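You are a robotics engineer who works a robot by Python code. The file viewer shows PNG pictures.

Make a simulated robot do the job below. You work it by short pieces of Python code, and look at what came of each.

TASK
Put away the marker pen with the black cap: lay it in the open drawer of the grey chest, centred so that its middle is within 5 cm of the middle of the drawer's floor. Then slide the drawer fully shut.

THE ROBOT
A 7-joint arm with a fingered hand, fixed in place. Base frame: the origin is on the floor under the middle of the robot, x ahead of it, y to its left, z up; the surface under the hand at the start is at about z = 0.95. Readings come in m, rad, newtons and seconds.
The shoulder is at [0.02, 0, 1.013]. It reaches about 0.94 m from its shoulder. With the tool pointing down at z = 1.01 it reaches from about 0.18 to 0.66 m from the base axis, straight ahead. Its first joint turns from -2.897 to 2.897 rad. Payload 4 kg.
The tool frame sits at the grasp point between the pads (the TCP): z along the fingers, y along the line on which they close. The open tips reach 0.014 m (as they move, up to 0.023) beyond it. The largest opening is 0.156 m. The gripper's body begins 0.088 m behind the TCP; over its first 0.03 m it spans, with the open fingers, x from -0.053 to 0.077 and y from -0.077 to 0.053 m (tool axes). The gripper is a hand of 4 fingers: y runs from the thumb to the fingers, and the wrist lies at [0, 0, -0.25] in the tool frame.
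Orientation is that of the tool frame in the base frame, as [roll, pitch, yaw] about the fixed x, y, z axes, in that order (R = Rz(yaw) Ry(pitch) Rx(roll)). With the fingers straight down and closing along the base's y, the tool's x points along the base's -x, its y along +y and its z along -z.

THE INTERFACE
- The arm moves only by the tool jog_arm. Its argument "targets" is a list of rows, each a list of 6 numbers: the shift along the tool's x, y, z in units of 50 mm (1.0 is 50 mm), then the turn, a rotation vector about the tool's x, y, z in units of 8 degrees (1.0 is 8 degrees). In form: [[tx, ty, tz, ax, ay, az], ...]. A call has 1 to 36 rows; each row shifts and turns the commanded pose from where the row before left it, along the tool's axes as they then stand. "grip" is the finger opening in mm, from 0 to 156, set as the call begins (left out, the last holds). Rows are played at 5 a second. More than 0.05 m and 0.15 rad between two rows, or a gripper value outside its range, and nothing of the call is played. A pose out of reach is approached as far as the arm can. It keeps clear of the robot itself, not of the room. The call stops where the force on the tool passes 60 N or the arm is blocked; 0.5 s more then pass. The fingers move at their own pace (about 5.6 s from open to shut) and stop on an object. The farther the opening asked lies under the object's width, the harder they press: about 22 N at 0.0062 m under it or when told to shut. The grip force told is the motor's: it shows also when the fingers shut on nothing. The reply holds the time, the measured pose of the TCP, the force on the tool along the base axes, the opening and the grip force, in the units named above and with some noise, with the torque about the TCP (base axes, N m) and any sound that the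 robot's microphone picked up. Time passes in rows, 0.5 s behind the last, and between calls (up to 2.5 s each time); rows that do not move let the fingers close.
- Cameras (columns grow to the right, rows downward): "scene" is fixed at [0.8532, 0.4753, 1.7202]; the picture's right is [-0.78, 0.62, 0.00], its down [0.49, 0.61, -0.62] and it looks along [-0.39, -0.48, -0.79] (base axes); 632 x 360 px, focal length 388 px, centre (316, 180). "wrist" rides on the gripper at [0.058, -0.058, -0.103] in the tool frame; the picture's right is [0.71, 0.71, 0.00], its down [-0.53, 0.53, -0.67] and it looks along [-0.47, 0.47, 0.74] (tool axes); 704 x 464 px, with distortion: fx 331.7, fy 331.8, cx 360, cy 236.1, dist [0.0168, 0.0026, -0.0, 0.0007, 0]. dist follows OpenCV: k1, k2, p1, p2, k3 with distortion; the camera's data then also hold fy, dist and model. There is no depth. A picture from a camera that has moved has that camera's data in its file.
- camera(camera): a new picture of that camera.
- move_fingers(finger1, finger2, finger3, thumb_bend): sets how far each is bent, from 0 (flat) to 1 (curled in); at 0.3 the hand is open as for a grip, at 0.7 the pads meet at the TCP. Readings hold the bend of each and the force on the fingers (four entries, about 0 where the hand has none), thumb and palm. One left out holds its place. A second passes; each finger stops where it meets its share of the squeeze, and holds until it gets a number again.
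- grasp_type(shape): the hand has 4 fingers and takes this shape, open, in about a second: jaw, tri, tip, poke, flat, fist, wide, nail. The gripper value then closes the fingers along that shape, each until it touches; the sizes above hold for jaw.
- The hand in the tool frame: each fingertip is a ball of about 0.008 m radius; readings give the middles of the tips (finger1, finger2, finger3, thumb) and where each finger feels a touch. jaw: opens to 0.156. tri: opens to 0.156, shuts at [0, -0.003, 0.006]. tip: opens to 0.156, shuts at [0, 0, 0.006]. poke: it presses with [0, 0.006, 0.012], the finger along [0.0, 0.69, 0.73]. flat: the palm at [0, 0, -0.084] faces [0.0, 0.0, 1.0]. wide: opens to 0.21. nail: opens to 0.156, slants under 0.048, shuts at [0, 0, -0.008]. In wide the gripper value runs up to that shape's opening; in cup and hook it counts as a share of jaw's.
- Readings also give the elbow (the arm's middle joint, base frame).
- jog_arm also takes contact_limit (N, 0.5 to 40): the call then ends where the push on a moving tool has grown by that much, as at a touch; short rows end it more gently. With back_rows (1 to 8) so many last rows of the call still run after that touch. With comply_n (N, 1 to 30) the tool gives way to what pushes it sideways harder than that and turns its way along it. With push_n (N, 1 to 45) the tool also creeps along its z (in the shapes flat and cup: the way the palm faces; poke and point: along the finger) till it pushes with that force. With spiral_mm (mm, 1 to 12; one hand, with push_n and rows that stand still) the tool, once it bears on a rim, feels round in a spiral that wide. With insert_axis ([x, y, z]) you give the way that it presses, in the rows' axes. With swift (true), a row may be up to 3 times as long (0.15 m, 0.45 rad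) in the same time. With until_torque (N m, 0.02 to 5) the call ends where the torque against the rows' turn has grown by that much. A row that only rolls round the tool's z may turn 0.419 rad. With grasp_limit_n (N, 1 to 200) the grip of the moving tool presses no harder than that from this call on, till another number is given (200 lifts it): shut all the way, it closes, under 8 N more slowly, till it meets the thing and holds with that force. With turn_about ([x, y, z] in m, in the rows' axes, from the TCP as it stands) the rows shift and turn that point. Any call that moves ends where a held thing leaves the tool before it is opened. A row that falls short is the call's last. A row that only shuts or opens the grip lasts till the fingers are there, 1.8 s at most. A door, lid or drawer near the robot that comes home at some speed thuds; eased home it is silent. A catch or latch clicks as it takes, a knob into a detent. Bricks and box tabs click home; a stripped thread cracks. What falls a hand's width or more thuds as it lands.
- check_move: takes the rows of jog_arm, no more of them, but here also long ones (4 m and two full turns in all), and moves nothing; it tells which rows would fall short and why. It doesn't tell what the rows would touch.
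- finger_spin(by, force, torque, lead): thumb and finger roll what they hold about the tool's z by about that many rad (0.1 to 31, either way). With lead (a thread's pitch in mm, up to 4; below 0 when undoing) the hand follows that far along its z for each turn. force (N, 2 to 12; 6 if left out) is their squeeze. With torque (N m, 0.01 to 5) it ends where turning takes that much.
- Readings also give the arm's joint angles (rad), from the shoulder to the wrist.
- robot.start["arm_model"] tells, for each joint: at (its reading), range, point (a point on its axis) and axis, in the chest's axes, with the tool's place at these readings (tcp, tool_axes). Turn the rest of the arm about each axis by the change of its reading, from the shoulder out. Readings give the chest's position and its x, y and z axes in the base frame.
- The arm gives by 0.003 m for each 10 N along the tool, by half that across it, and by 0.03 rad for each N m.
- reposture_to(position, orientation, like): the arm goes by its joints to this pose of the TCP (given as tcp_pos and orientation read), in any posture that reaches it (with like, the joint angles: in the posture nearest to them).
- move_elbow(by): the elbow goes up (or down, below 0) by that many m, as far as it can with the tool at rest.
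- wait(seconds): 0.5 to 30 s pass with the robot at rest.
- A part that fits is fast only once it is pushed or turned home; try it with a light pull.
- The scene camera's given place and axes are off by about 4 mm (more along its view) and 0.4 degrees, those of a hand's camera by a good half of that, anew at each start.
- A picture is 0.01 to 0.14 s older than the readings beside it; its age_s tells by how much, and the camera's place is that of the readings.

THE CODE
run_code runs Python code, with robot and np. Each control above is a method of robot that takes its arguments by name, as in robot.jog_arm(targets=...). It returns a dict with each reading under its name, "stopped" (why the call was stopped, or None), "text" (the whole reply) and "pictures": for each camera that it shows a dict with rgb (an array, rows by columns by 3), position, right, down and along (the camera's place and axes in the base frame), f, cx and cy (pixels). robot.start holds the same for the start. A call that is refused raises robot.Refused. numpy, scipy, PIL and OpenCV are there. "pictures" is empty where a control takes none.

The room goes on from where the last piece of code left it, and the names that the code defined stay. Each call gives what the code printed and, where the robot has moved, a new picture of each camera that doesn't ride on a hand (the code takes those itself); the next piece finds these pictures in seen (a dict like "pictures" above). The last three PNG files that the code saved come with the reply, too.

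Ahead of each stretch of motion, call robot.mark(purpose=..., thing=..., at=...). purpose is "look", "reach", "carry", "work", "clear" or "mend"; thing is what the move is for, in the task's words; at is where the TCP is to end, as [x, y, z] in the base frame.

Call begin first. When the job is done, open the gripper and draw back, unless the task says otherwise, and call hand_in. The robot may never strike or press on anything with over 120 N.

Request:
begin()

```text
The code runs in /workdir/runs/start0.
t: 0.0
tcp_pos: [0.4322, -0.2172, 1.1634]
orientation: [-3.141, 0.002, -3.14]
contact_force: [0.9, -0.8, 0.4]
torque: [0.02, 0.02, 0.0]
grip_width: 0.1561
grip_force: 0.0
shape: jaw
bend: [0.3, 0.3, 0.3, 0.3]
finger forces: [0.0, 0.1, 0.0, 0.0, 0.1, 0.1]
fingertips: [[0.0859, -0.0001, 0.0057], [-0.0002, 0.0864, 0.0065], [-0.0863, 0.0002, 0.006], [0.0007, -0.0861, 0.0066]]
joint angles: [-0.405, 0.653, -1.599, 1.189, -2.447, -1.887, 0.623]
elbow: [0.2148, 0.0421, 1.2749]
chest position: [0.0009, -0.0, 1.0146]
chest axes: [[1.0, 0.0, 0.0], [0.0, 1.0, 0.0], [0.0, 0.0, 1.0]]
at 0 s; pictures: scene
```

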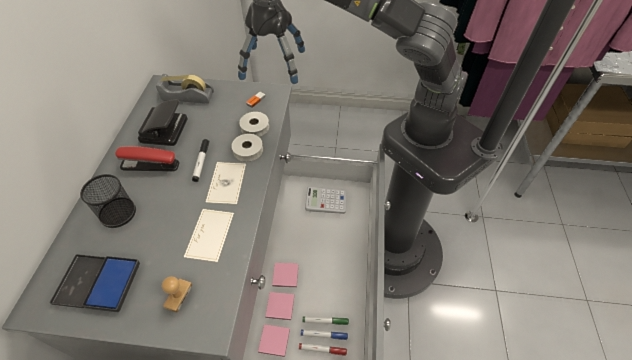

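```python
from PIL import Image
import cv2
print(robot.start.keys())
print(robot.start['arm_model'])
s=robot.camera(camera='scene'); w=robot.camera(camera='wrist')
S=s['pictures']['scene']; W=w['pictures']['wrist']
print({k:v for k,v in S.items() if k!='rgb'}); print({k:v for k,v in W.items() if k!='rgb'})
Image.fromarray(S['rgb']).resize((1896,1080),Image.LANCZOS).save('s.png')
Image.fromarray(W['rgb']).resize((1408,928),Image.LANCZOS).save('w.png')
```

```text
dict_keys(['stopped', 'text', 't', 'tcp_pos', 'orientation', 'contact_force', 'torque', 'grip_width', 'grip_force', 'shape', 'bend', 'finger forces', 'fingertips', 'joint angles', 'elbow', 'chest position', 'chest axes', 'pictures', 'arm_model'])
{'at': [-0.40422, 0.6531, -1.59855, 1.18787, -2.4473, -1.88705, 0.62343], 'range': [[-2.86234, 2.86234], [-1.46608, 2.05949], [-2.56563, 2.56563], [0.03491, 2.56563], [-2.86234, 2.86234], [-2.00713, 0.95993], [-3.00197, 3.00197]], 'point': [[0.02, 0.0, -0.1647], [0.02, 0.0, 0.0], [0.0746, 0.0234, 0.0776], [0.2158, 0.0433, 0.2593], [0.2946, -0.0255, 0.3229], [0.432, -0.2165, 0.4003], [0.4321, -0.2166, 0.3303]], 'axis': [[0.0, 0.0, -1.0], [-0.3934, 0.9194, 0.0], [0.5587, 0.239, 0.7942], [0.7408, 0.2867, -0.6074], [0.5546, -0.7712, 0.3124], [-0.8118, -0.584, -0.0005], [0.0012, -0.0008, -1.0]], 'slides': [False, False, False, False, False, False, False], 'tcp': [0.4323, -0.2167, 0.15], 'tool_axes': [[-1.0, -0.0002, -0.0012], [-0.0002, 1.0, -0.0008], [0.0012, -0.0008, -1.0]]}
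{'position': array([0.8532, 0.4753, 1.7202]), 'right': array([-0.7822,  0.6231,  0.    ]), 'down': array([ 0.4891,  0.614 , -0.6195]), 'along': array([-0.386 , -0.4845, -0.785 ]), 'f': 388.3, 'cx': 316.0, 'cy': 180.0, 'age_s': 0.04}
{'position': array([ 0.375 , -0.2754,  1.2656]), 'right': array([-0.7079,  0.7064, -0.001 ]), 'down': array([0.5252, 0.5273, 0.6679]), 'along': array([ 0.4724,  0.4722, -0.7442]), 'f': 331.7, 'cx': 360.0, 'cy': 236.1, 'fy': 331.8, 'dist': array([ 0.0168,  0.0026, -0.    ,  0.0007,  0.    ]), 'model': 'radial', 'age_s': 0.027}
at 0 s; pictures: s.png, w.png
```

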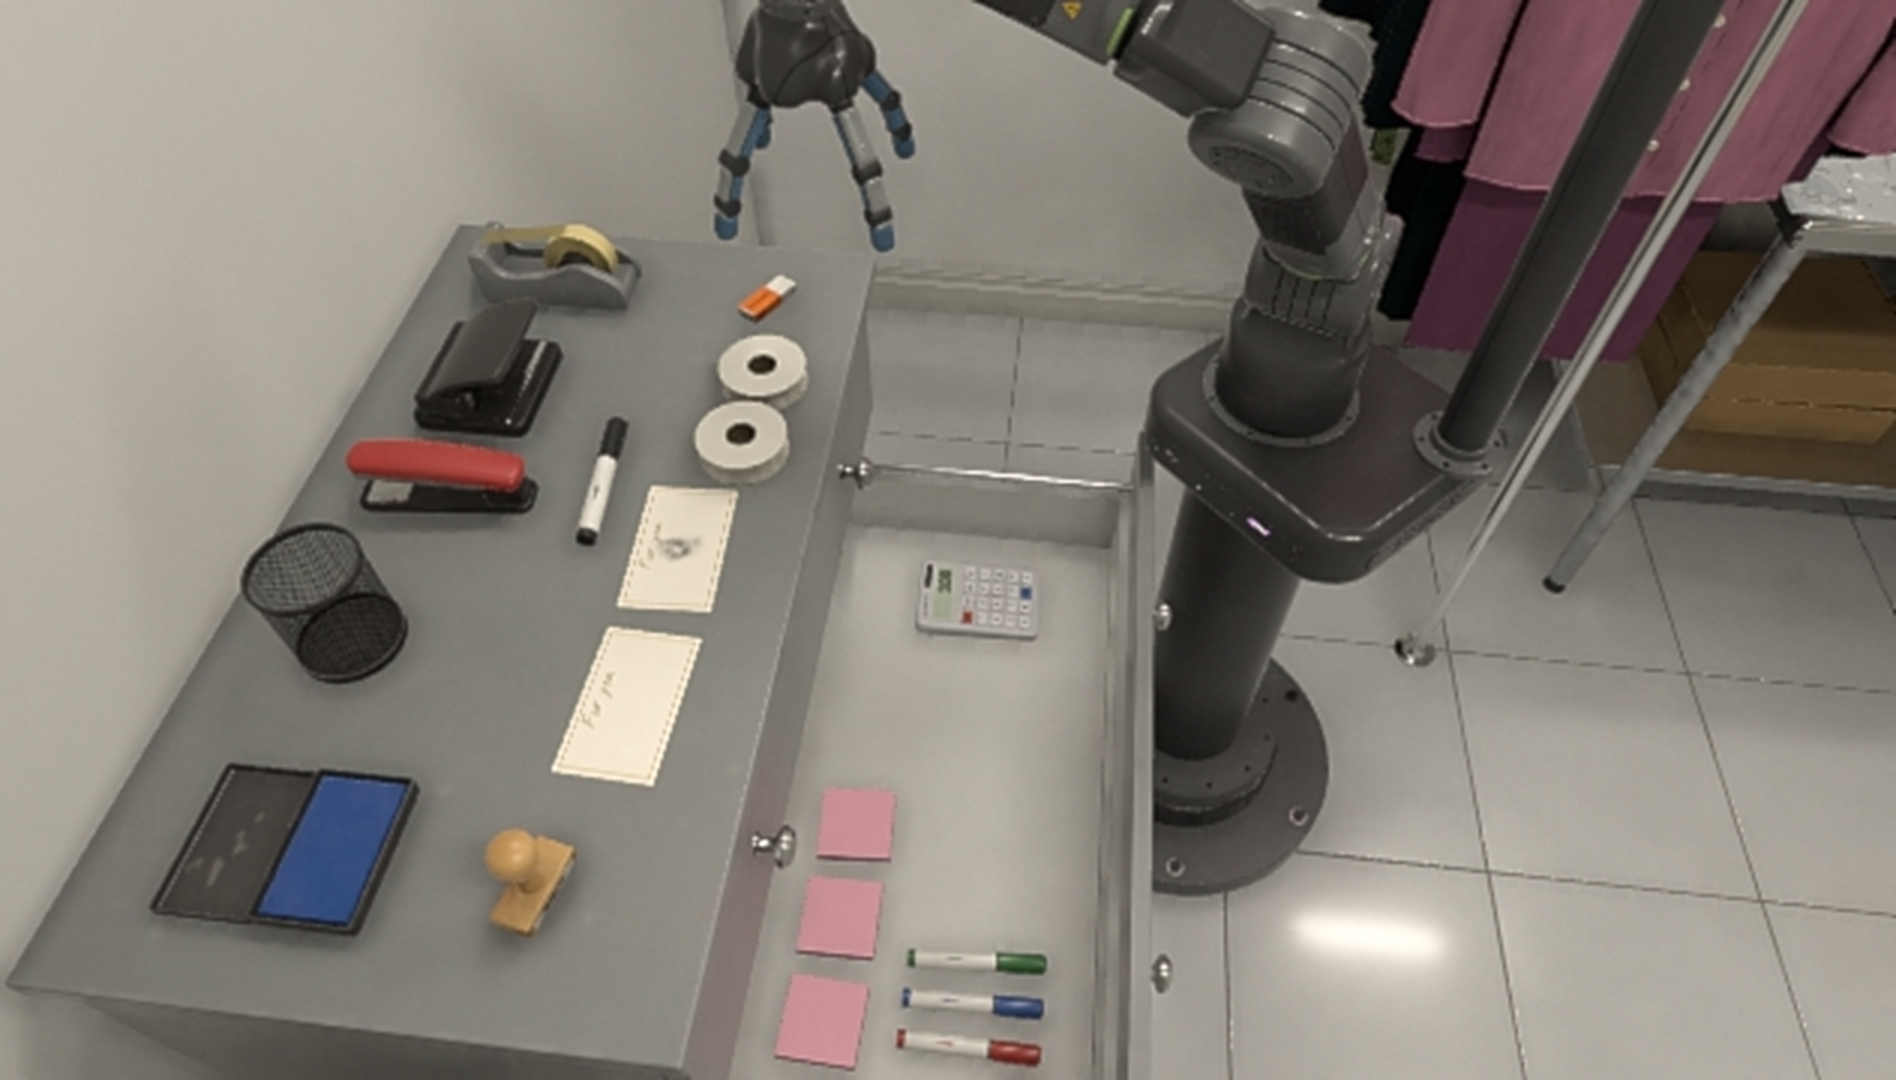

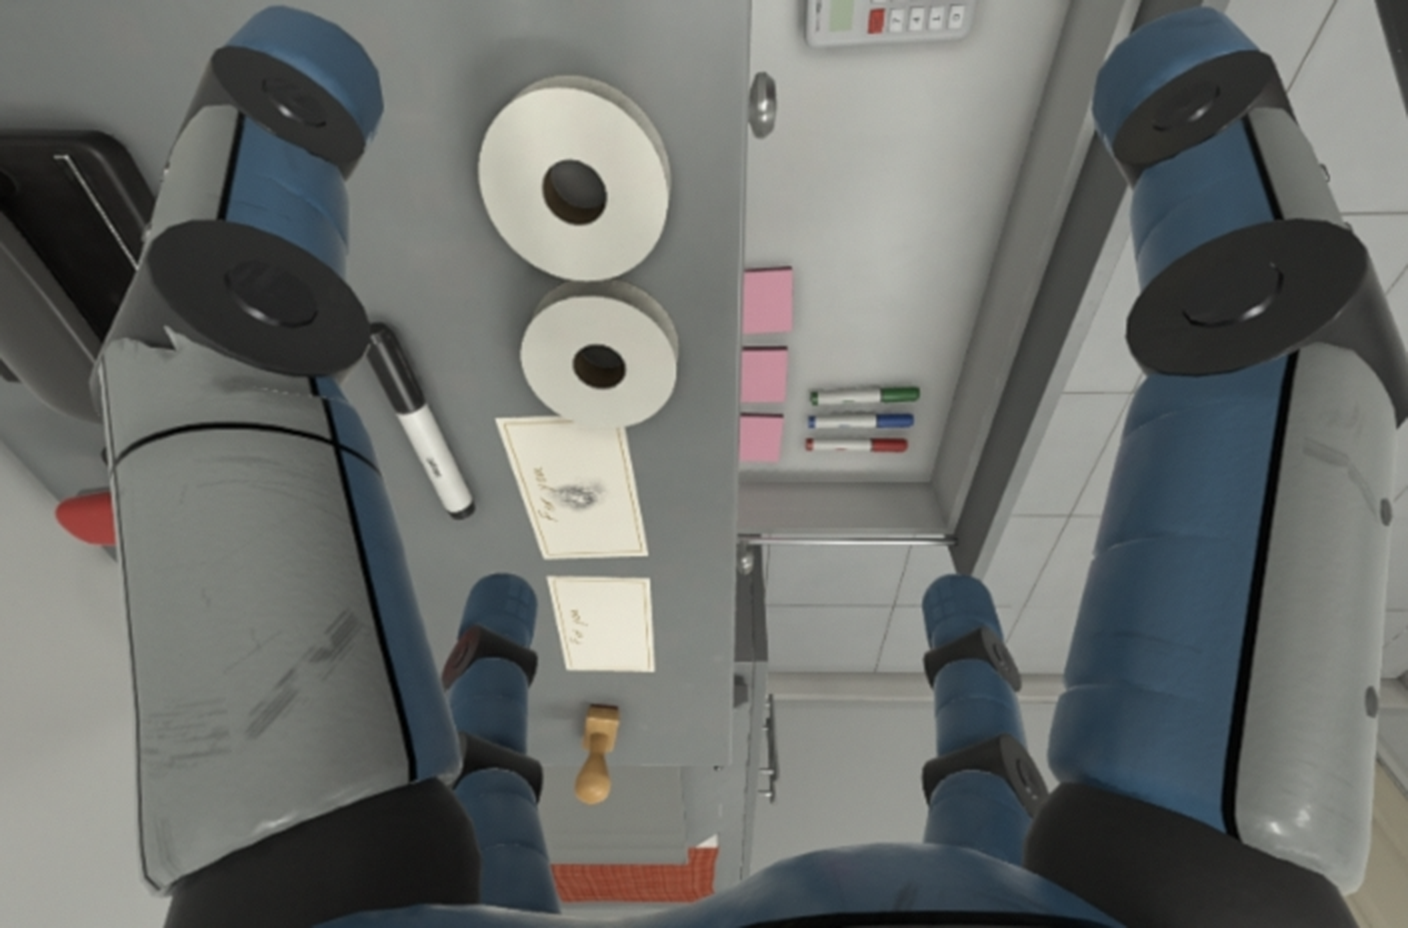

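```python
S0,W0=S,W
def ray(P,u,v):
    if 'dist' in P:
        K=np.array([[P['f'],0,P['cx']],[0,P['fy'],P['cy']],[0,0,1]])
        x,y=cv2.undistortPoints(np.array([[[u,v]]],float),K,np.array(P['dist']))[0,0]
    else:
        x=(u-P['cx'])/P['f'];y=(v-P['cy'])/P['f']
    d=P['along']+x*P['right']+y*P['down']
    return np.array(P['position']),d/np.linalg.norm(d)
def onz(P,u,v,z):
    o,d=ray(P,u,v);return o+d*(z-o[2])/d[2]
def tri(*obs):
    A=np.zeros((3,3));b=np.zeros(3);rs=[]
    for P,u,v in obs:
        o,d=ray(P,u,v);M=np.eye(3)-np.outer(d,d);A+=M;b+=M@o;rs.append((o,M))
    p=np.linalg.solve(A,b)
    return p,[round(float(np.linalg.norm(M@(p-o))),4) for o,M in rs]
def proj(P,p):
    q=np.array(p)-P['position'];x=q@P['right']/(q@P['along']);y=q@P['down']/(q@P['along'])
    if 'dist' in P:
        k1,k2,p1,p2,k3=P['dist'];r2=x*x+y*y;f=1+k1*r2+k2*r2*r2
        x,y=x*f+2*p1*x*y+p2*(r2+2*x*x),y*f+p1*(r2+2*y*y)+2*p2*x*y
    return np.array([P['cx']+P['f']*x,P['cy']+P.get('fy',P['f'])*y])
def crop(P,x0,y0,x1,y1,k,name):
    im=Image.fromarray(P['rgb']).crop((x0,y0,x1,y1)).resize(((x1-x0)*k,(y1-y0)*k),Image.BICUBIC);im.save(name)
np.set_printoptions(precision=4,suppress=True)
pairs={'capend':((617,420),(376,327)),'tail':((585,540),(463,513)),'capjoin':((608,457),(412,410)),
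'roll1':((762,364),(574,191)),'roll2':((741,433),(599,366)),
'card1 a':((651,486),(496,418)),'card1 c':((617,606),(544,559)),'card1 d':((712,611),(648,555)),
'card2 a':((609,627),(547,576)),'card2 b':((702,637),(651,578)),'card2 c':((552,769),(566,670)),'card2 d':((654,785),(655,671)),
'calc red':((967,617),(876,20)),'green cap':((1046,964),(919,394)),'green tail':((908,958),(810,398)),'red cap':((1041,1054),(907,445)),'red tail':((897,1038),(806,444)),
'pink1':((896,790),(792,268)),'pink1b':((891,859),(792,331)),'knob1':((862,472),(763,104)),'knob2':((783,846),(746,560)),'topcorner':((686,1071),(731,765))}
for k,(a,b) in pairs.items():
    print(k,*tri((S0,(a[0]+.5)/3-.5,(a[1]+.5)/3-.5),(W0,(b[0]+.5)/2-.5,(b[1]+.5)/2-.5)))
crop(S0,250,130,430,360,6,'a.png')
crop(W0,350,0,620,340,4,'b.png')
```

```text
capend [ 0.6262 -0.2816  0.963 ] [0.0051, 0.0051]
tail [ 0.7143 -0.1778  0.9624] [0.0034, 0.0034]
capjoin [ 0.656  -0.2427  0.9682] [0.0039, 0.0039]
roll1 [ 0.4915 -0.2509  0.9775] [0.0029, 0.0029]
roll2 [ 0.5533 -0.1893  0.9766] [0.0029, 0.0029]
card1 a [ 0.6393 -0.2033  0.954 ] [0.0036, 0.0036]
card1 c [ 0.7244 -0.1091  0.9535] [0.003, 0.003]
card1 d [ 0.6676 -0.0588  0.9532] [0.0021, 0.0021]
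card2 a [ 0.7392 -0.0959  0.9527] [0.0027, 0.0027]
card2 b [ 0.6861 -0.0412  0.9536] [0.0032, 0.0032]
card2 c [ 0.8316 -0.0105  0.9533] [0.0025, 0.0025]
card2 d [0.7798 0.0459 0.9521] [0.0024, 0.0024]
calc red [ 0.3505 -0.1187  0.5912] [0.002, 0.002]
green cap [0.5424 0.2397 0.5804] [0.0023, 0.0023]
green tail [0.6435 0.1507 0.577 ] [0.0017, 0.0017]
red cap [0.6006 0.2987 0.5802] [0.0024, 0.0024]
red tail [0.6961 0.2041 0.5777] [0.0025, 0.0025]
pink1 [0.546 0.002 0.58 ] [0.0019, 0.0019]
pink1b [0.5964 0.0605 0.5799] [0.0019, 0.0019]
knob1 [ 0.4305 -0.1908  0.8393] [0.0035, 0.0035]
knob2 [0.7137 0.0934 0.8378] [0.0039, 0.0039]
topcorner [0.8619 0.226  0.949 ] [0.0011, 0.0011]
at 0 s; pictures: a.png, b.png
```

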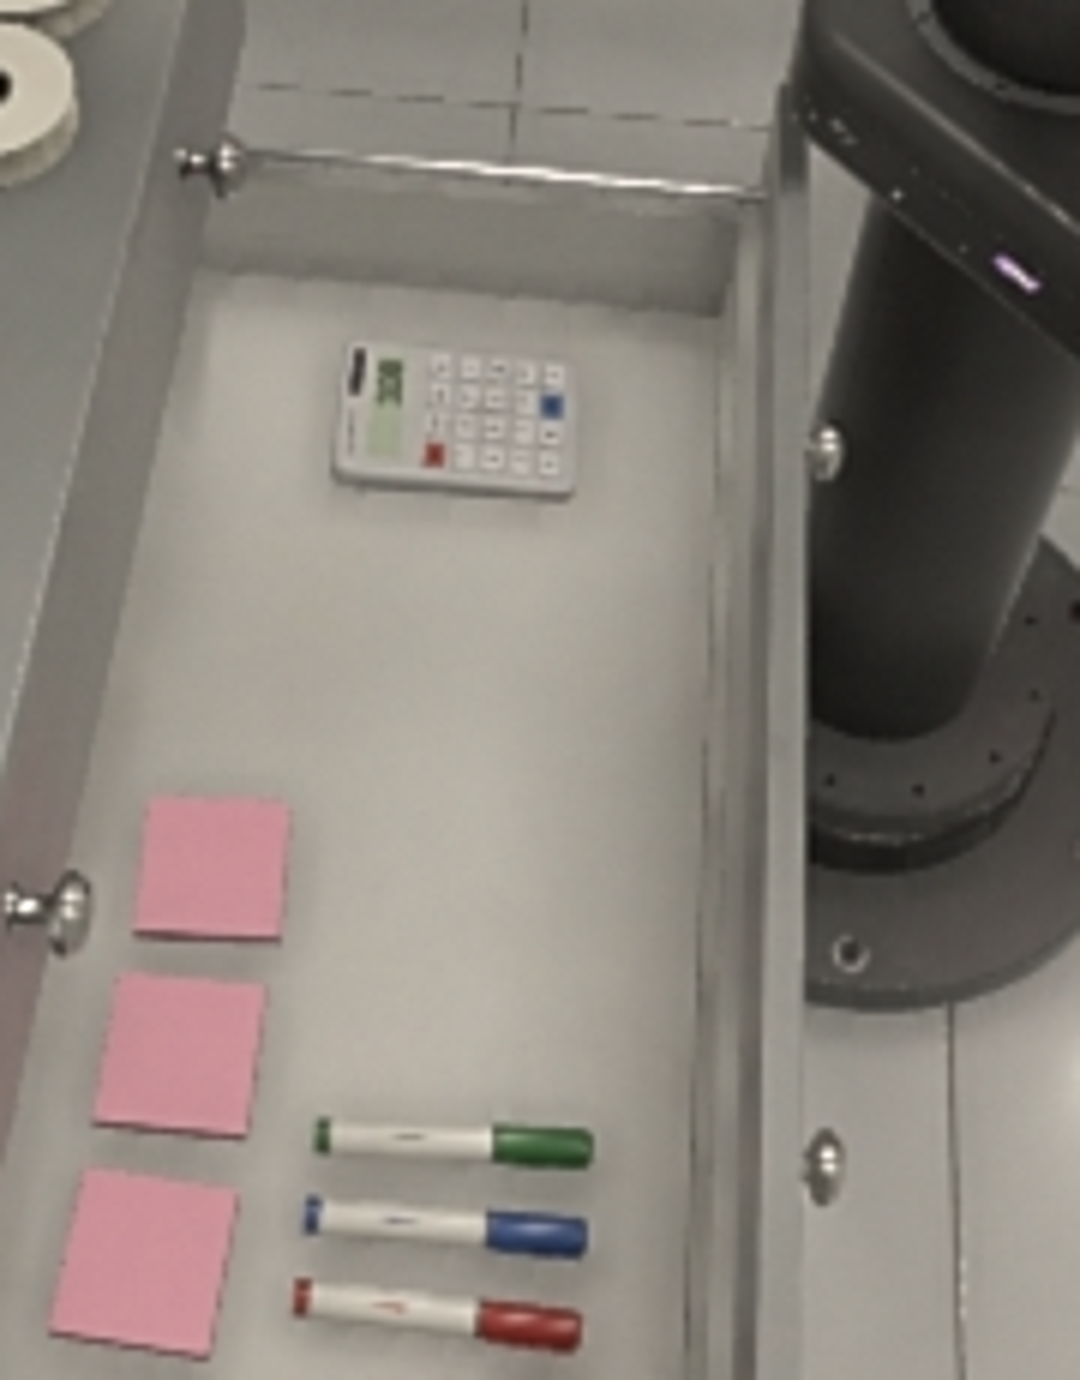

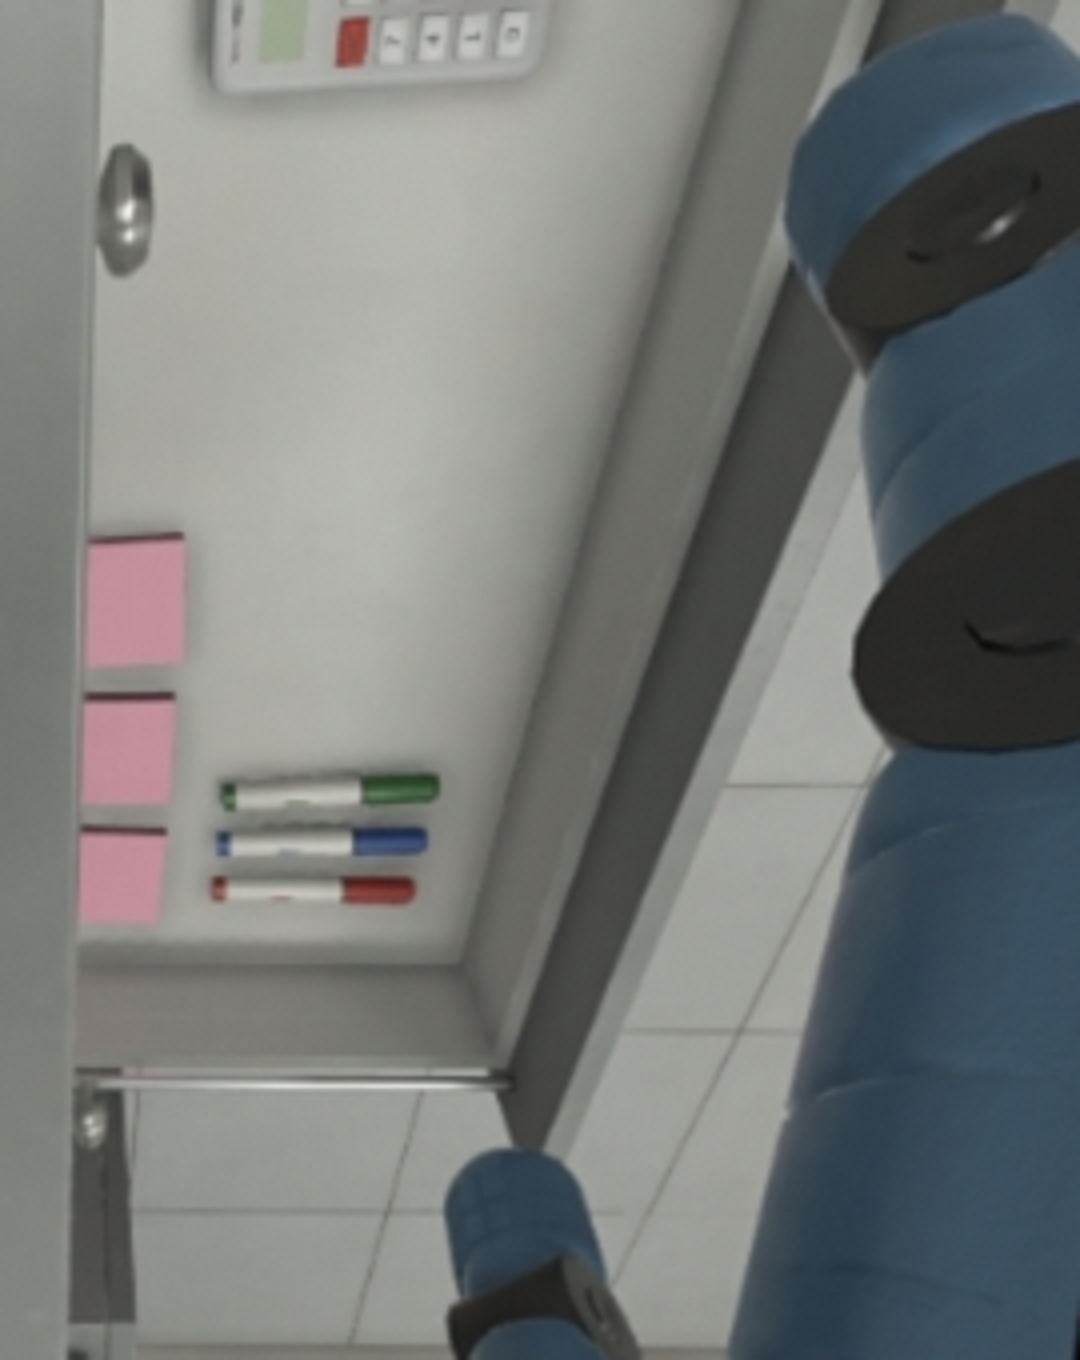

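```python
def s3(u,v): return (S0,(u+.5)/3-.5,(v+.5)/3-.5)
def w2(u,v): return (W0,(u+.5)/2-.5,(v+.5)/2-.5)
def sa(u,v): return (S0,250+(u+.5)/6-.5,130+(v+.5)/6-.5)
def wb(u,v): return (W0,350+(u+.5)/4-.5,(v+.5)/4-.5)
c=[onz(*s3(*p),0.95) for p in [(686,1071),(875,255),(461,226),(8,984)]]
print(np.array(c))
for i in range(4):
    d=c[(i+1)%4]-c[i];print(np.linalg.norm(d),np.degrees(np.arctan2(d[1],d[0])))
e=[onz(*w2(*p),0.95) for p in [(731,765),(751,0)]];d=e[0]-e[1];print(e,np.degrees(np.arctan2(d[1],d[0])))
U=np.array([1,1,0])/2**.5;N=np.array([-1,1,0])/2**.5;Z=np.array([0,0,1.])
def un(p): return np.array([p@U,p@N,p[2]])
def xyz(u,n,z): return u*U+n*N+z*Z
print('corners',np.array([un(p) for p in c+e]))
for k,(a,b) in pairs.items(): print(k,un(tri(s3(*a),w2(*b))[0]))
print('floor far corner front',un(onz(*sa(720,317),.57)),'back',un(onz(*sa(200,266),.57)))
print('floor front edge',un(onz(*sa(690,1300),.57)))
print('floor near corner',un(onz(*wb(462,963),.57)),un(onz(*wb(80,965),.57)),un(onz(*wb(742,0),.57)))
print('visible back',un(onz(*sa(0,1170),.57)))
for z in (.62,.65,.68,.7,.72,.74,.76,.78):
    print(z,'front top outer',un(onz(*sa(803,1300),z)),un(onz(*sa(806,200),z)),un(onz(*wb(700,835),z)),'inner',un(onz(*sa(757,1300),z)),un(onz(*wb(668,835),z)))
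for z in (.62,.64,.66):
    print('knobs',un(onz(*sa(826,452),z)),un(onz(*sa(826,1165),z)))
```

```text
[[ 0.8627  0.2256  0.95  ]
 [ 0.2978 -0.3459  0.95  ]
 [ 0.6155 -0.6617  0.95  ]
 [ 1.1791 -0.094   0.95  ]]
0.8035923278407919 -134.66299816012992
0.44793858125776 -44.82888668242529
0.7999979465859125 45.208814583899766
0.44975314967699254 134.71361345527112
[array([0.8592, 0.2247, 0.95  ]), array([ 0.3931, -0.2412,  0.95  ])] 44.98895737072084
corners [[ 0.7696 -0.4505  0.95  ]
 [-0.034  -0.4552  0.95  ]
 [-0.0327 -0.9031  0.95  ]
 [ 0.7673 -0.9002  0.95  ]
 [ 0.7664 -0.4486  0.95  ]
 [ 0.1074 -0.4485  0.95  ]]
capend [ 0.2437 -0.6419  0.963 ]
tail [ 0.3794 -0.6308  0.9624]
capjoin [ 0.2922 -0.6355  0.9682]
roll1 [ 0.1701 -0.5249  0.9775]
roll2 [ 0.2574 -0.5251  0.9766]
card1 a [ 0.3083 -0.5958  0.954 ]
card1 c [ 0.435  -0.5894  0.9535]
card1 d [ 0.4304 -0.5136  0.9532]
card2 a [ 0.4549 -0.5905  0.9527]
card2 b [ 0.4561 -0.5143  0.9536]
card2 c [ 0.5806 -0.5954  0.9533]
card2 d [ 0.5838 -0.5189  0.9521]
calc red [ 0.1639 -0.3317  0.5912]
green cap [ 0.553  -0.2141  0.5804]
green tail [ 0.5616 -0.3485  0.577 ]
red cap [ 0.6359 -0.2135  0.5802]
red tail [ 0.6365 -0.3479  0.5777]
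pink1 [ 0.3875 -0.3846  0.58  ]
pink1b [ 0.4645 -0.3789  0.5799]
knob1 [ 0.1695 -0.4393  0.8393]
knob2 [ 0.5707 -0.4386  0.8378]
topcorner [ 0.7693 -0.4496  0.949 ]
floor far corner front [ 0.0263 -0.168   0.57  ] back [ 0.0223 -0.4982  0.57  ]
floor front edge [ 0.6156 -0.1659  0.57  ]
floor near corner [ 0.7105 -0.1611  0.57  ] [ 0.713  -0.4325  0.57  ] [ 0.1534 -0.1628  0.57  ]
visible back [ 0.593  -0.5013  0.57  ]
0.62 front top outer [ 0.624  -0.1198  0.62  ] [-0.0327 -0.1216  0.62  ] [ 0.559  -0.0618  0.62  ] inner [ 0.6263 -0.1404  0.62  ] [ 0.559 -0.081  0.62 ]
0.65 front top outer [ 0.6326 -0.1239  0.65  ] [-0.0062 -0.1256  0.65  ] [ 0.5363 -0.0803  0.65  ] inner [ 0.6348 -0.1438  0.65  ] [ 0.5363 -0.0986  0.65  ]
0.68 front top outer [ 0.6412 -0.1279  0.68  ] [ 0.0203 -0.1296  0.68  ] [ 0.5136 -0.0988  0.68  ] inner [ 0.6434 -0.1473  0.68  ] [ 0.5136 -0.1162  0.68  ]
0.7 front top outer [ 0.6469 -0.1306  0.7   ] [ 0.038  -0.1322  0.7   ] [ 0.4984 -0.1112  0.7   ] inner [ 0.6491 -0.1496  0.7   ] [ 0.4984 -0.128   0.7   ]
0.72 front top outer [ 0.6526 -0.1332  0.72  ] [ 0.0556 -0.1349  0.72  ] [ 0.4833 -0.1235  0.72  ] inner [ 0.6547 -0.1519  0.72  ] [ 0.4833 -0.1397  0.72  ]
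0.74 front top outer [ 0.6584 -0.1359  0.74  ] [ 0.0733 -0.1375  0.74  ] [ 0.4682 -0.1358  0.74  ] inner [ 0.6604 -0.1542  0.74  ] [ 0.4682 -0.1514  0.74  ]
0.76 front top outer [ 0.6641 -0.1386  0.76  ] [ 0.091  -0.1402  0.76  ] [ 0.453  -0.1482  0.76  ] inner [ 0.6661 -0.1565  0.76  ] [ 0.453  -0.1632  0.76  ]
0.78 front top outer [ 0.6698 -0.1413  0.78  ] [ 0.1086 -0.1428  0.78  ] [ 0.4379 -0.1605  0.78  ] inner [ 0.6718 -0.1588  0.78  ] [ 0.4379 -0.1749  0.78  ]
knobs [ 0.1575 -0.1093  0.62  ] [ 0.5626 -0.1095  0.62  ]
knobs [ 0.1717 -0.1122  0.64  ] [ 0.5694 -0.1124  0.64  ]
knobs [ 0.1859 -0.1151  0.66  ] [ 0.5763 -0.1153  0.66  ]
at 0 s; pictures: none, as the robot has not moved
```

```python
from scipy.spatial.transform import Rotation as Rot, Slerp
def avgpic(cam,n=6):
    ps=[robot.camera(camera=cam) for _ in range(n)]
    P=dict(ps[0]['pictures'][cam]);P['rgb']=np.mean([p['pictures'][cam]['rgb'] for p in ps],0).astype(np.uint8)
    for k in('position','right','down','along'):P[k]=np.mean([p['pictures'][cam][k] for p in ps],0)
    return P,ps
S0,ps=avgpic('scene');W0,ps=avgpic('wrist')
print(ps[0]['text'])
crop(S0,110,100,270,220,8,'a.png');crop(W0,160,145,280,275,8,'b.png')
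AM=robot.start['arm_model'];CH=np.array([0,0,1.0135])
q0=np.array(AM['at']);PT=np.array(AM['point']);AX=np.array(AM['axis']);AX/=np.linalg.norm(AX,axis=1)[:,None];RG=np.array(AM['range'])
def fk(q):
    R=np.eye(3);t=np.zeros(3);pts=[];axs=[]
    for i in range(7):
        pts.append(R@PT[i]+t+CH);axs.append(R@AX[i])
        Ri=Rot.from_rotvec(AX[i]*(q[i]-q0[i])).as_matrix()
        t=t+R@(PT[i]-Ri@PT[i]);R=R@Ri
    return R@np.array(AM['tcp'])+t+CH,R@np.array(AM['tool_axes']).T,np.array(pts),np.array(axs)
for a in (0.035,.1,.2,.3,.4,.5,.6,.7,.8):
    q=q0.copy();q[3]=a;p=fk(q)[2];print(a,np.linalg.norm(p[5]-p[1]))
```

```text
taken
0.035 0.691196296469639
0.1 0.6928605991454947
0.2 0.6939961964793525
0.3 0.6934024871805365
0.4 0.691080968919209
0.5 0.6870374983298019
0.6 0.6812822778767309
0.7 0.6738298330675646
0.8 0.6646989802255377
at 0 s; pictures: a.png, b.png
```

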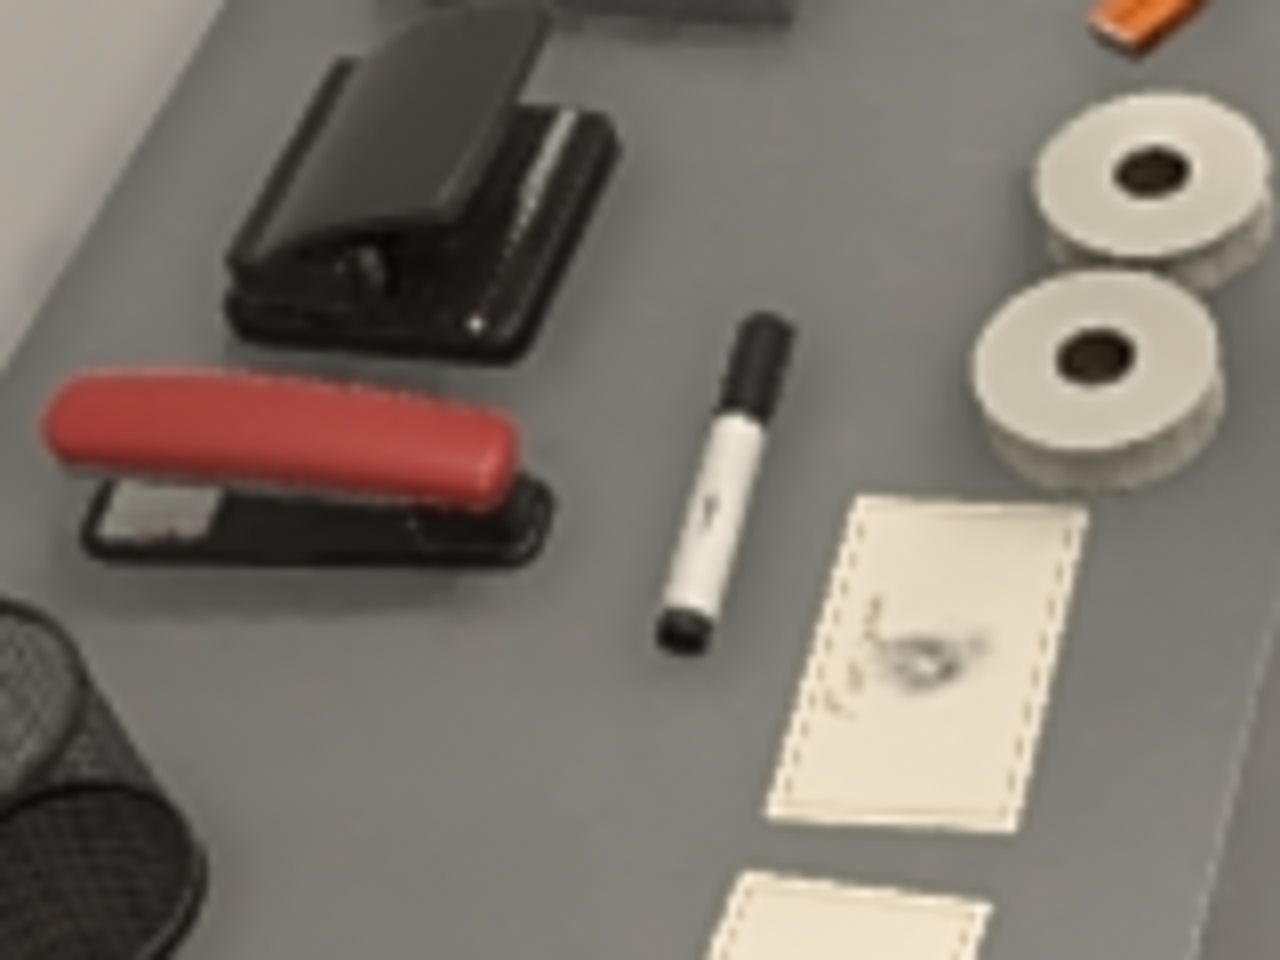

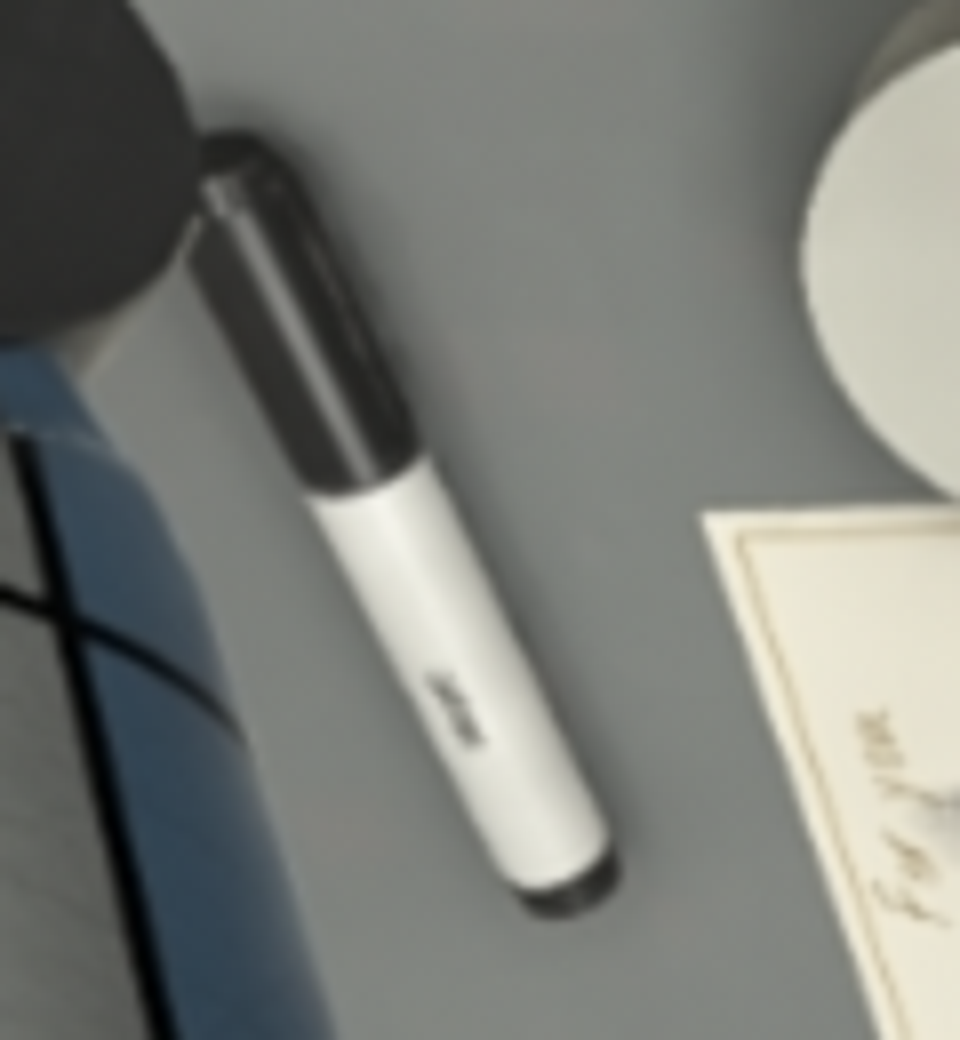

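```python
def cp(P,x0,y0,k): return lambda u,v:(P,x0+(u+.5)/k-.5,y0+(v+.5)/k-.5)
A=cp(S0,110,100,8);B=cp(W0,160,145,8)
print('scene',un(onz(*A(768,325),.96)),un(onz(*A(684,635),.96)),'dia',np.linalg.norm(onz(*A(684,520),.96)-onz(*A(739,530),.96)))
print('wrist',un(onz(*B(222,165),.96)),un(onz(*B(570,885),.96)))
o,d1=ray(*B(400,672));o,d2=ray(*B(508,615));print('dia',np.linalg.norm(d1-d2)*np.linalg.norm(onz(*B(454,643),.96)-o))
print('stapler',un(onz(*A(555,520),.955)),un(onz(*A(520,460),.985)),'punch',un(onz(*A(525,360),.95)),un(onz(*A(622,150),.95)))
print('roll2',un(onz(*A(973,365),.976)),un(onz(*A(1090,450),.976)))
def Rof(r): return Rot.from_euler('xyz',r['orientation']).as_matrix()
cur_p=np.array(robot.start['tcp_pos']);cur_R=Rof(robot.start)
Rdown=np.diag([-1.,1,-1])
def rows_from(p,R,poses):
    rows=[]
    for p2,R2 in poses:
        rows.append(list(R.T@(p2-p)/.05)+list(Rot.from_matrix(R.T@R2).as_rotvec()/np.radians(8)));p,R=p2,R2
    return [[float(x) for x in r] for r in rows]
def rv(ax,deg): return Rot.from_rotvec(np.array(ax)/np.linalg.norm(ax)*np.radians(deg)).as_matrix()
yawm=4.5
Am=rv(Z,yawm)@U;Bm=rv(Z,yawm)@N
def Rg(a,b): return rv(Bm,-b)@rv(Am,-a)@rv(Z,yawm)@Rdown
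pg=xyz(.313,-.636,.972)
for a,b in [(7,3),(8,4),(9,5),(10,5),(10,8),(12,6),(14,7)]:
    R=Rg(a,b);wr=pg-.25*R[:,2]
    pre=pg+Z*.0-R[:,2]*.05
    print(a,b,un(wr),np.linalg.norm(wr-[.02,0,1.0135]),np.linalg.norm(pre-.25*R[:,2]-[.02,0,1.0135]),robot.check_move(targets=rows_from(cur_p,cur_R,[(pg,R)]))['text'])
```

```text
scene [ 0.2403 -0.6479  0.96  ] [ 0.3739 -0.6354  0.96  ] dia 0.018946712175883614
wrist [ 0.2465 -0.6389  0.96  ] [ 0.3785 -0.6283  0.96  ]
dia 0.017173657252772336
stapler [ 0.3287 -0.6938  0.955 ] [ 0.3297 -0.6963  0.985 ] punch [ 0.2565 -0.7304  0.95  ] [ 0.1517 -0.7305  0.95  ]
roll2 [ 0.2651 -0.5678  0.976 ] [ 0.2975 -0.5212  0.976 ]
7 3 [ 0.2977 -0.6066  1.2198] 0.6884784791391235 0.6987517757888225 every row is in reach
fingertips at the last pose, as now bent (base frame): [[0.587, -0.235, 0.955], [0.666, -0.143, 0.961], [0.757, -0.222, 0.976], [0.678, -0.314, 0.97]]
8 4 [ 0.2931 -0.6027  1.219 ] 0.6829136371577289 0.6921677164256984 every row is in reach
fingertips at the last pose, as now bent (base frame): [[0.587, -0.235, 0.953], [0.666, -0.143, 0.961], [0.757, -0.222, 0.978], [0.678, -0.314, 0.97]]
9 5 [ 0.2885 -0.5987  1.218 ] 0.6773339168849338 0.6855569900730296 every row is in reach
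fingertips at the last pose, as now bent (base frame): [[0.588, -0.235, 0.951], [0.666, -0.143, 0.962], [0.756, -0.222, 0.98], [0.678, -0.314, 0.97]]
10 5 [ 0.2882 -0.5944  1.2173] 0.6733011943399725 0.6807733122283277 every row is in reach
fingertips at the last pose, as now bent (base frame): [[0.588, -0.235, 0.95], [0.667, -0.143, 0.96], [0.756, -0.222, 0.981], [0.678, -0.314, 0.971]]
10 8 [ 0.2754 -0.5954  1.2158] 0.668635991938908 0.6752331540602263 every row is in reach
fingertips at the last pose, as now bent (base frame): [[0.589, -0.234, 0.947], [0.667, -0.143, 0.964], [0.756, -0.223, 0.985], [0.678, -0.314, 0.968]]
12 6 [ 0.2834 -0.5862  1.2152] 0.6636559115012273 0.6693115174023215 every row is in reach
fingertips at the last pose, as now bent (base frame): [[0.589, -0.235, 0.947], [0.667, -0.143, 0.96], [0.756, -0.222, 0.985], [0.677, -0.314, 0.972]]
14 7 [ 0.2788 -0.578   1.2128] 0.6539925755028705 0.657798184292281 every row is in reach
fingertips at the last pose, as now bent (base frame): [[0.59, -0.235, 0.944], [0.668, -0.143, 0.959], [0.755, -0.223, 0.988], [0.677, -0.314, 0.973]]
at 0 s; pictures: scene
```

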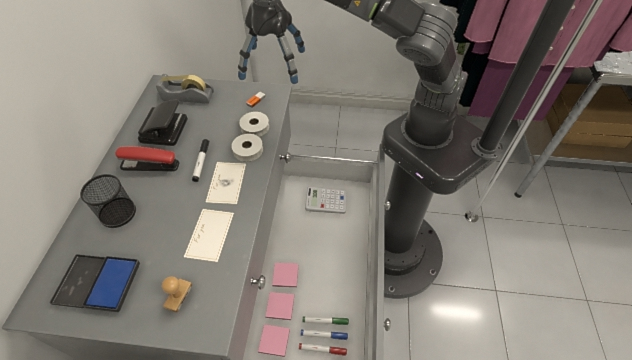

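```python
from scipy.special import comb
def ease(n,a=.3,b=.3):
    t=(np.arange(n*20)+.5)/(n*20)
    v=np.ones_like(t)
    if a>0:v*=np.sin(np.pi/2*np.clip(t/a,0,1))
    if b>0:v*=np.sin(np.pi/2*np.clip((1-t)/b,0,1))
    s=np.cumsum(v);s/=s[-1];return s[19::20]
def bez(ctrl,m=400):
    ctrl=np.array(ctrl);k=len(ctrl)-1;t=np.linspace(0,1,m)[:,None]
    return sum(comb(k,i)*t**i*(1-t)**(k-i)*ctrl[i] for i in range(k+1))
def along(pts,s):
    L=np.r_[0,np.cumsum(np.linalg.norm(np.diff(pts,axis=0),axis=1))]
    return np.array([np.interp(s*L[-1],L,pts[:,i]) for i in range(3)]).T
def slerp(R1,R2,s): return R1@Rot.from_rotvec(Rot.from_matrix(R1.T@R2).as_rotvec()*s).as_matrix()
def path(ctrl,R2,n,a=.3,b=.3):
    s=ease(n,a,b);P=along(bez([cur_p]+list(ctrl)),s)
    return [(p,slerp(cur_R,R2,x)) for p,x in zip(P,s)]
def tips(r): return np.array(r['tcp_pos'])+np.array(r['fingertips'])@Rof(r).T
def go(poses,**kw):
    global cur_p,cur_R,last
    r=robot.jog_arm(targets=rows_from(cur_p,cur_R,poses),**kw);last=r
    print(r['text'])
    print('un',un(np.array(r['tcp_pos'])),'err',np.array(r['tcp_pos'])-poses[-1][0],np.degrees(Rot.from_matrix(Rof(r)@poses[-1][1].T).as_rotvec()))
    if r['stopped']: cur_p,cur_R=np.array(r['tcp_pos']),Rof(r)
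    else: cur_p,cur_R=poses[-1]
    return r
Rpre=Rg(9.5,4.5);ppre=xyz(.314,-.633,1.015)
P=path([xyz(.27,-.59,1.12),ppre+Z*.035-N*-.004,ppre],Rpre,16)
print(robot.check_move(targets=rows_from(cur_p,cur_R,P))['text'])
print([round(float(np.linalg.norm(p-.25*R[:,2]-[.02,0,1.0135])),3) for p,R in P])
```

```text
every row is in reach
fingertips at the last pose, as now bent (base frame): [[0.586, -0.232, 0.994], [0.665, -0.14, 1.003], [0.755, -0.22, 1.023], [0.676, -0.312, 1.014]]
[0.615, 0.619, 0.626, 0.634, 0.643, 0.652, 0.661, 0.669, 0.676, 0.683, 0.688, 0.692, 0.693, 0.692, 0.69, 0.688]
at 0 s; pictures: scene
```

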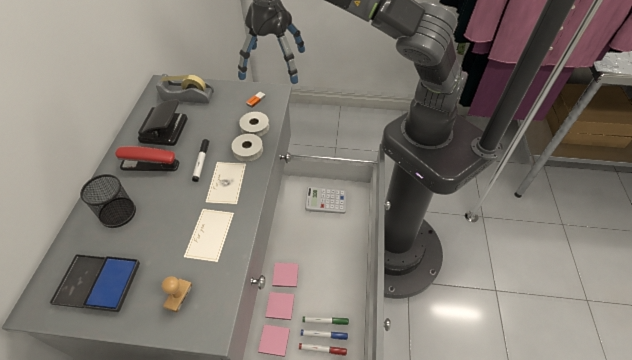

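```python
Rpre=Rg(10,4.5);ppre=xyz(.312,-.627,1.015)
P=path([ppre-Rpre[:,2]*.04+N*.025-U*.015,ppre],Rpre,16)
print([round(float(np.linalg.norm(p-.25*R[:,2]-[.02,0,1.0135])),3) for p,R in P])
robot.mark(purpose='reach',thing='marker pen with the black cap',at=[float(x) for x in pg])
r=go(P,grip=54)
W1,_=avgpic('wrist');S1,_=avgpic('scene')
Image.fromarray(W1['rgb']).resize((1408,928),Image.LANCZOS).save('w.png');crop(S1,110,80,270,200,8,'a.png')
print(np.array([un(t) for t in tips(r)]))
```

```text
[0.614, 0.616, 0.618, 0.622, 0.626, 0.631, 0.636, 0.641, 0.647, 0.653, 0.66, 0.666, 0.672, 0.677, 0.68, 0.68]
t: 3.7
tcp_pos: [0.664, -0.2223, 1.0142]
orientation: [-3.077, 0.178, -3.069]
contact_force: [0.0, 0.1, -0.7]
torque: [-0.04, -0.01, 0.02]
grip_width: 0.0536
grip_force: 0.0
shape: jaw
bend: [0.56, 0.56, 0.56, 0.56]
finger forces: [0.0, 0.1, 0.0, 0.0, 0.1, 0.0]
fingertips: [[0.0349, -0.0004, 0.0059], [0.0004, 0.0358, 0.0062], [-0.0345, -0.0006, 0.0061], [0.0001, -0.0348, 0.0061]]
joint angles: [0.01, 1.075, -1.243, 0.606, -2.056, -1.621, 0.915]
elbow: [0.3135, -0.0402, 1.1571]
joints allow a turn about the tool's z of: [2.094, -4.014]
chest position: [0.0009, -0.0, 1.0146]
chest axes: [[1.0, 0.0, 0.0], [0.0, 1.0, 0.0], [0.0, 0.0, 1.0]]
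un [ 0.3123 -0.6267  1.0142] err [ 0.      0.0004 -0.0008] [ 0.1918  0.0627 -0.2613]
[[ 0.2866 -0.6055  1.0023]
 [ 0.3363 -0.6007  1.0058]
 [ 0.3382 -0.6504  1.0144]
 [ 0.2898 -0.6537  1.0104]]
at 4 s; pictures: scene, w.png, a.png
```

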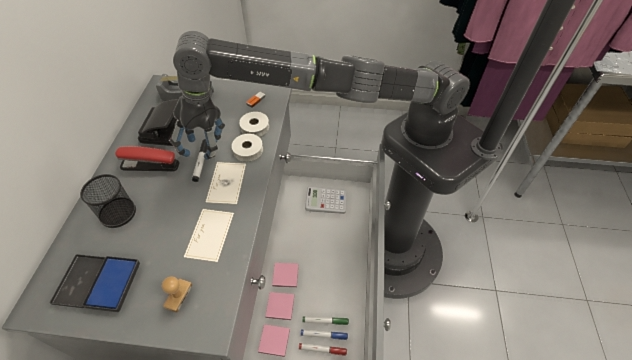

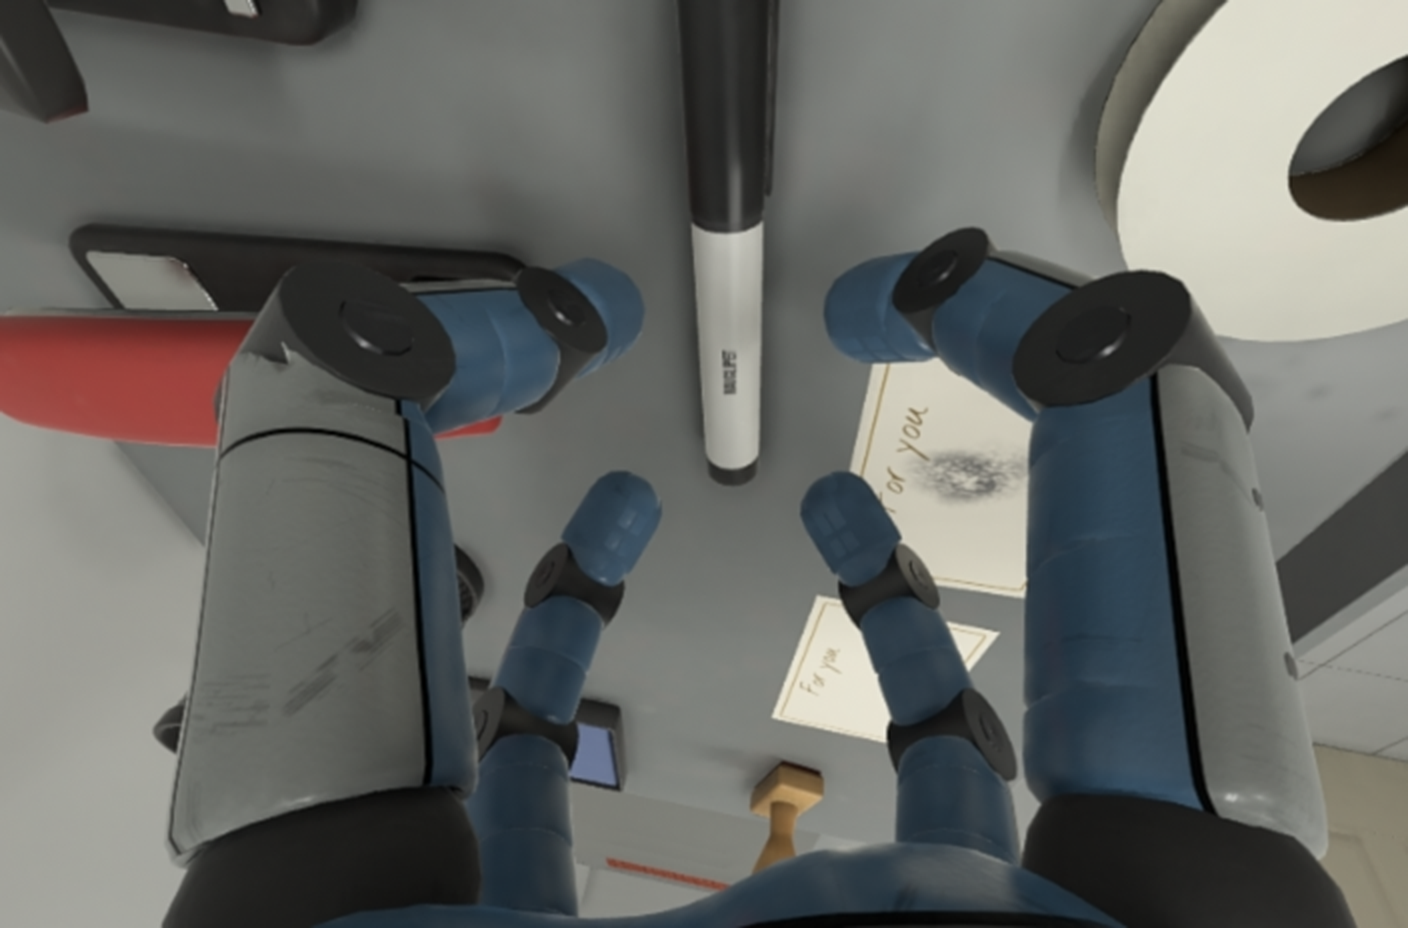

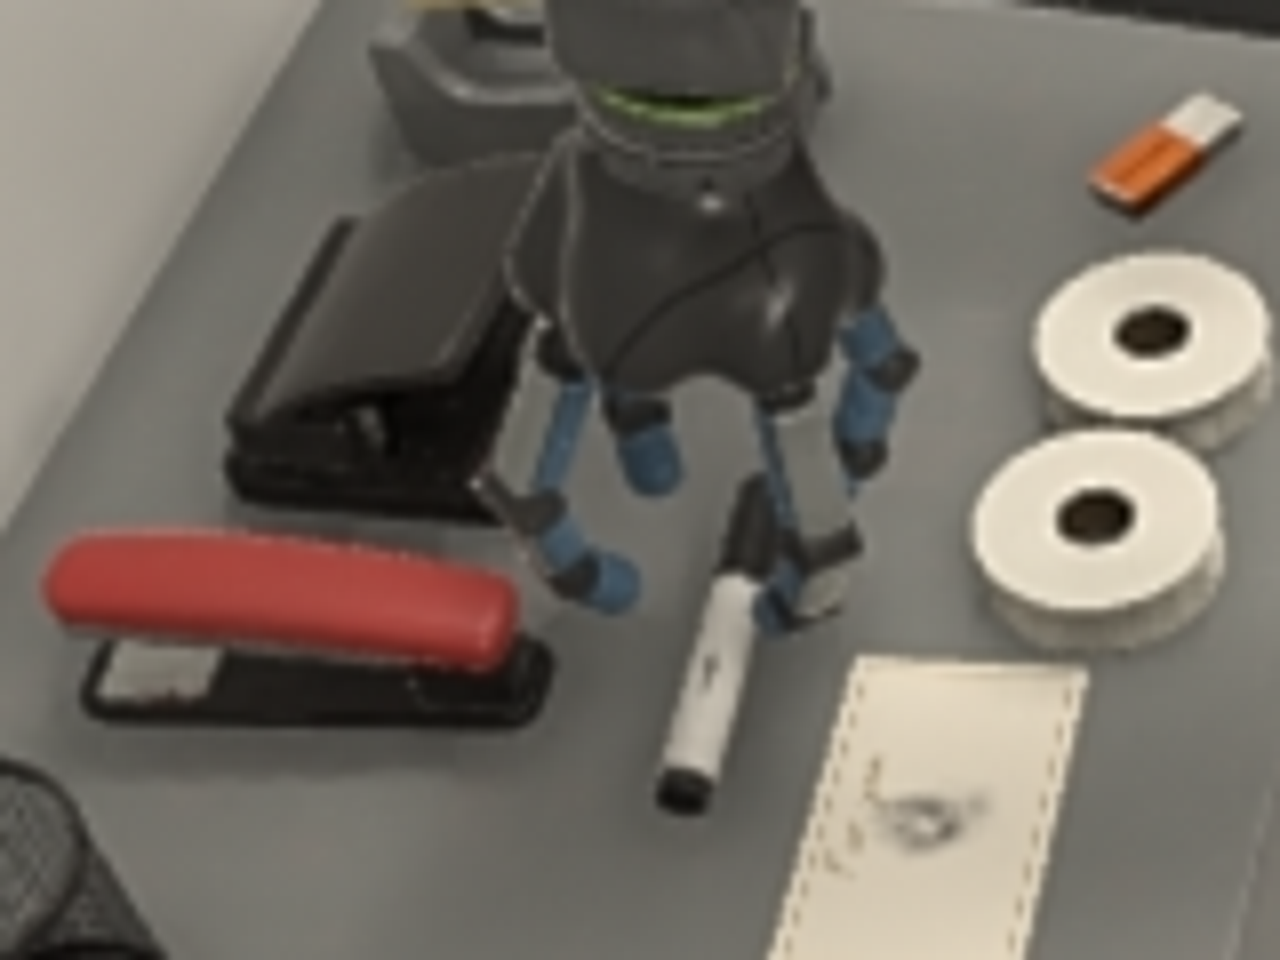

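```python
def fix(P,d=-.0026):
    Q=dict(P);Q['position']=P['position']+d*P['right'];return Q
W0f,W1f=fix(W0),fix(W1)
for t in tips(last): print(proj(W1f,t)*2+.5)
w0=cp(W0f,0,0,2);w1=cp(W1f,0,0,2);B=cp(W0f,160,145,8)
for nm,a,b in [('card2a',w0(547,576),w1(817,596)),('card2b',w0(651,578),w1(999,632)),('card2c',w0(566,670),w1(772,718)),('label',B(455,710),w1(729,372)),('join',B(355,493),w1(727,232))]:
    p,e=tri(a,b);print(nm,un(p),e)
for z in (.958,.961):
    a=onz(*w1(727.5,215),z);b=onz(*w1(732,455),z);c=onz(*w1(723,5),z);t=onz(*w1(732,468),z)
    print(un(c),un(a),un(b),un(t),np.degrees(np.arctan2((b-a)@N,(b-a)@U)),np.linalg.norm(onz(*w1(693,240),z)-onz(*w1(763,240),z)))
print('stapler',un(onz(*w1(500,425),.985)),un(onz(*w1(520,260),.955)))
```

```text
[879.9759 309.954 ]
[849.81   507.4189]
[629.6914 504.2131]
[606.4375 310.8324]
card2a [ 0.459  -0.592   0.9486] [0.0002, 0.0002]
card2b [ 0.4635 -0.5149  0.9469] [0.0003, 0.0003]
card2c [ 0.5841 -0.5966  0.9501] [0.0002, 0.0002]
label [ 0.3355 -0.6356  0.9652] [0.0002, 0.0002]
join [ 0.2964 -0.6391  0.9634] [0.0002, 0.0002]
[ 0.254  -0.6437  0.958 ] [ 0.2948 -0.64    0.958 ] [ 0.3744 -0.6331  0.958 ] [ 0.3804 -0.6327  0.958 ] 4.954375274434946 0.017313642339924024
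[ 0.2533 -0.6432  0.961 ] [ 0.2933 -0.6396  0.961 ] [ 0.3713 -0.6329  0.961 ] [ 0.3772 -0.6324  0.961 ] 4.954375274434893 0.016968163771386567
stapler [ 0.3501 -0.6956  0.985 ] [ 0.3167 -0.6959  0.955 ]
at 4 s; pictures: none, as the robot has not moved
```

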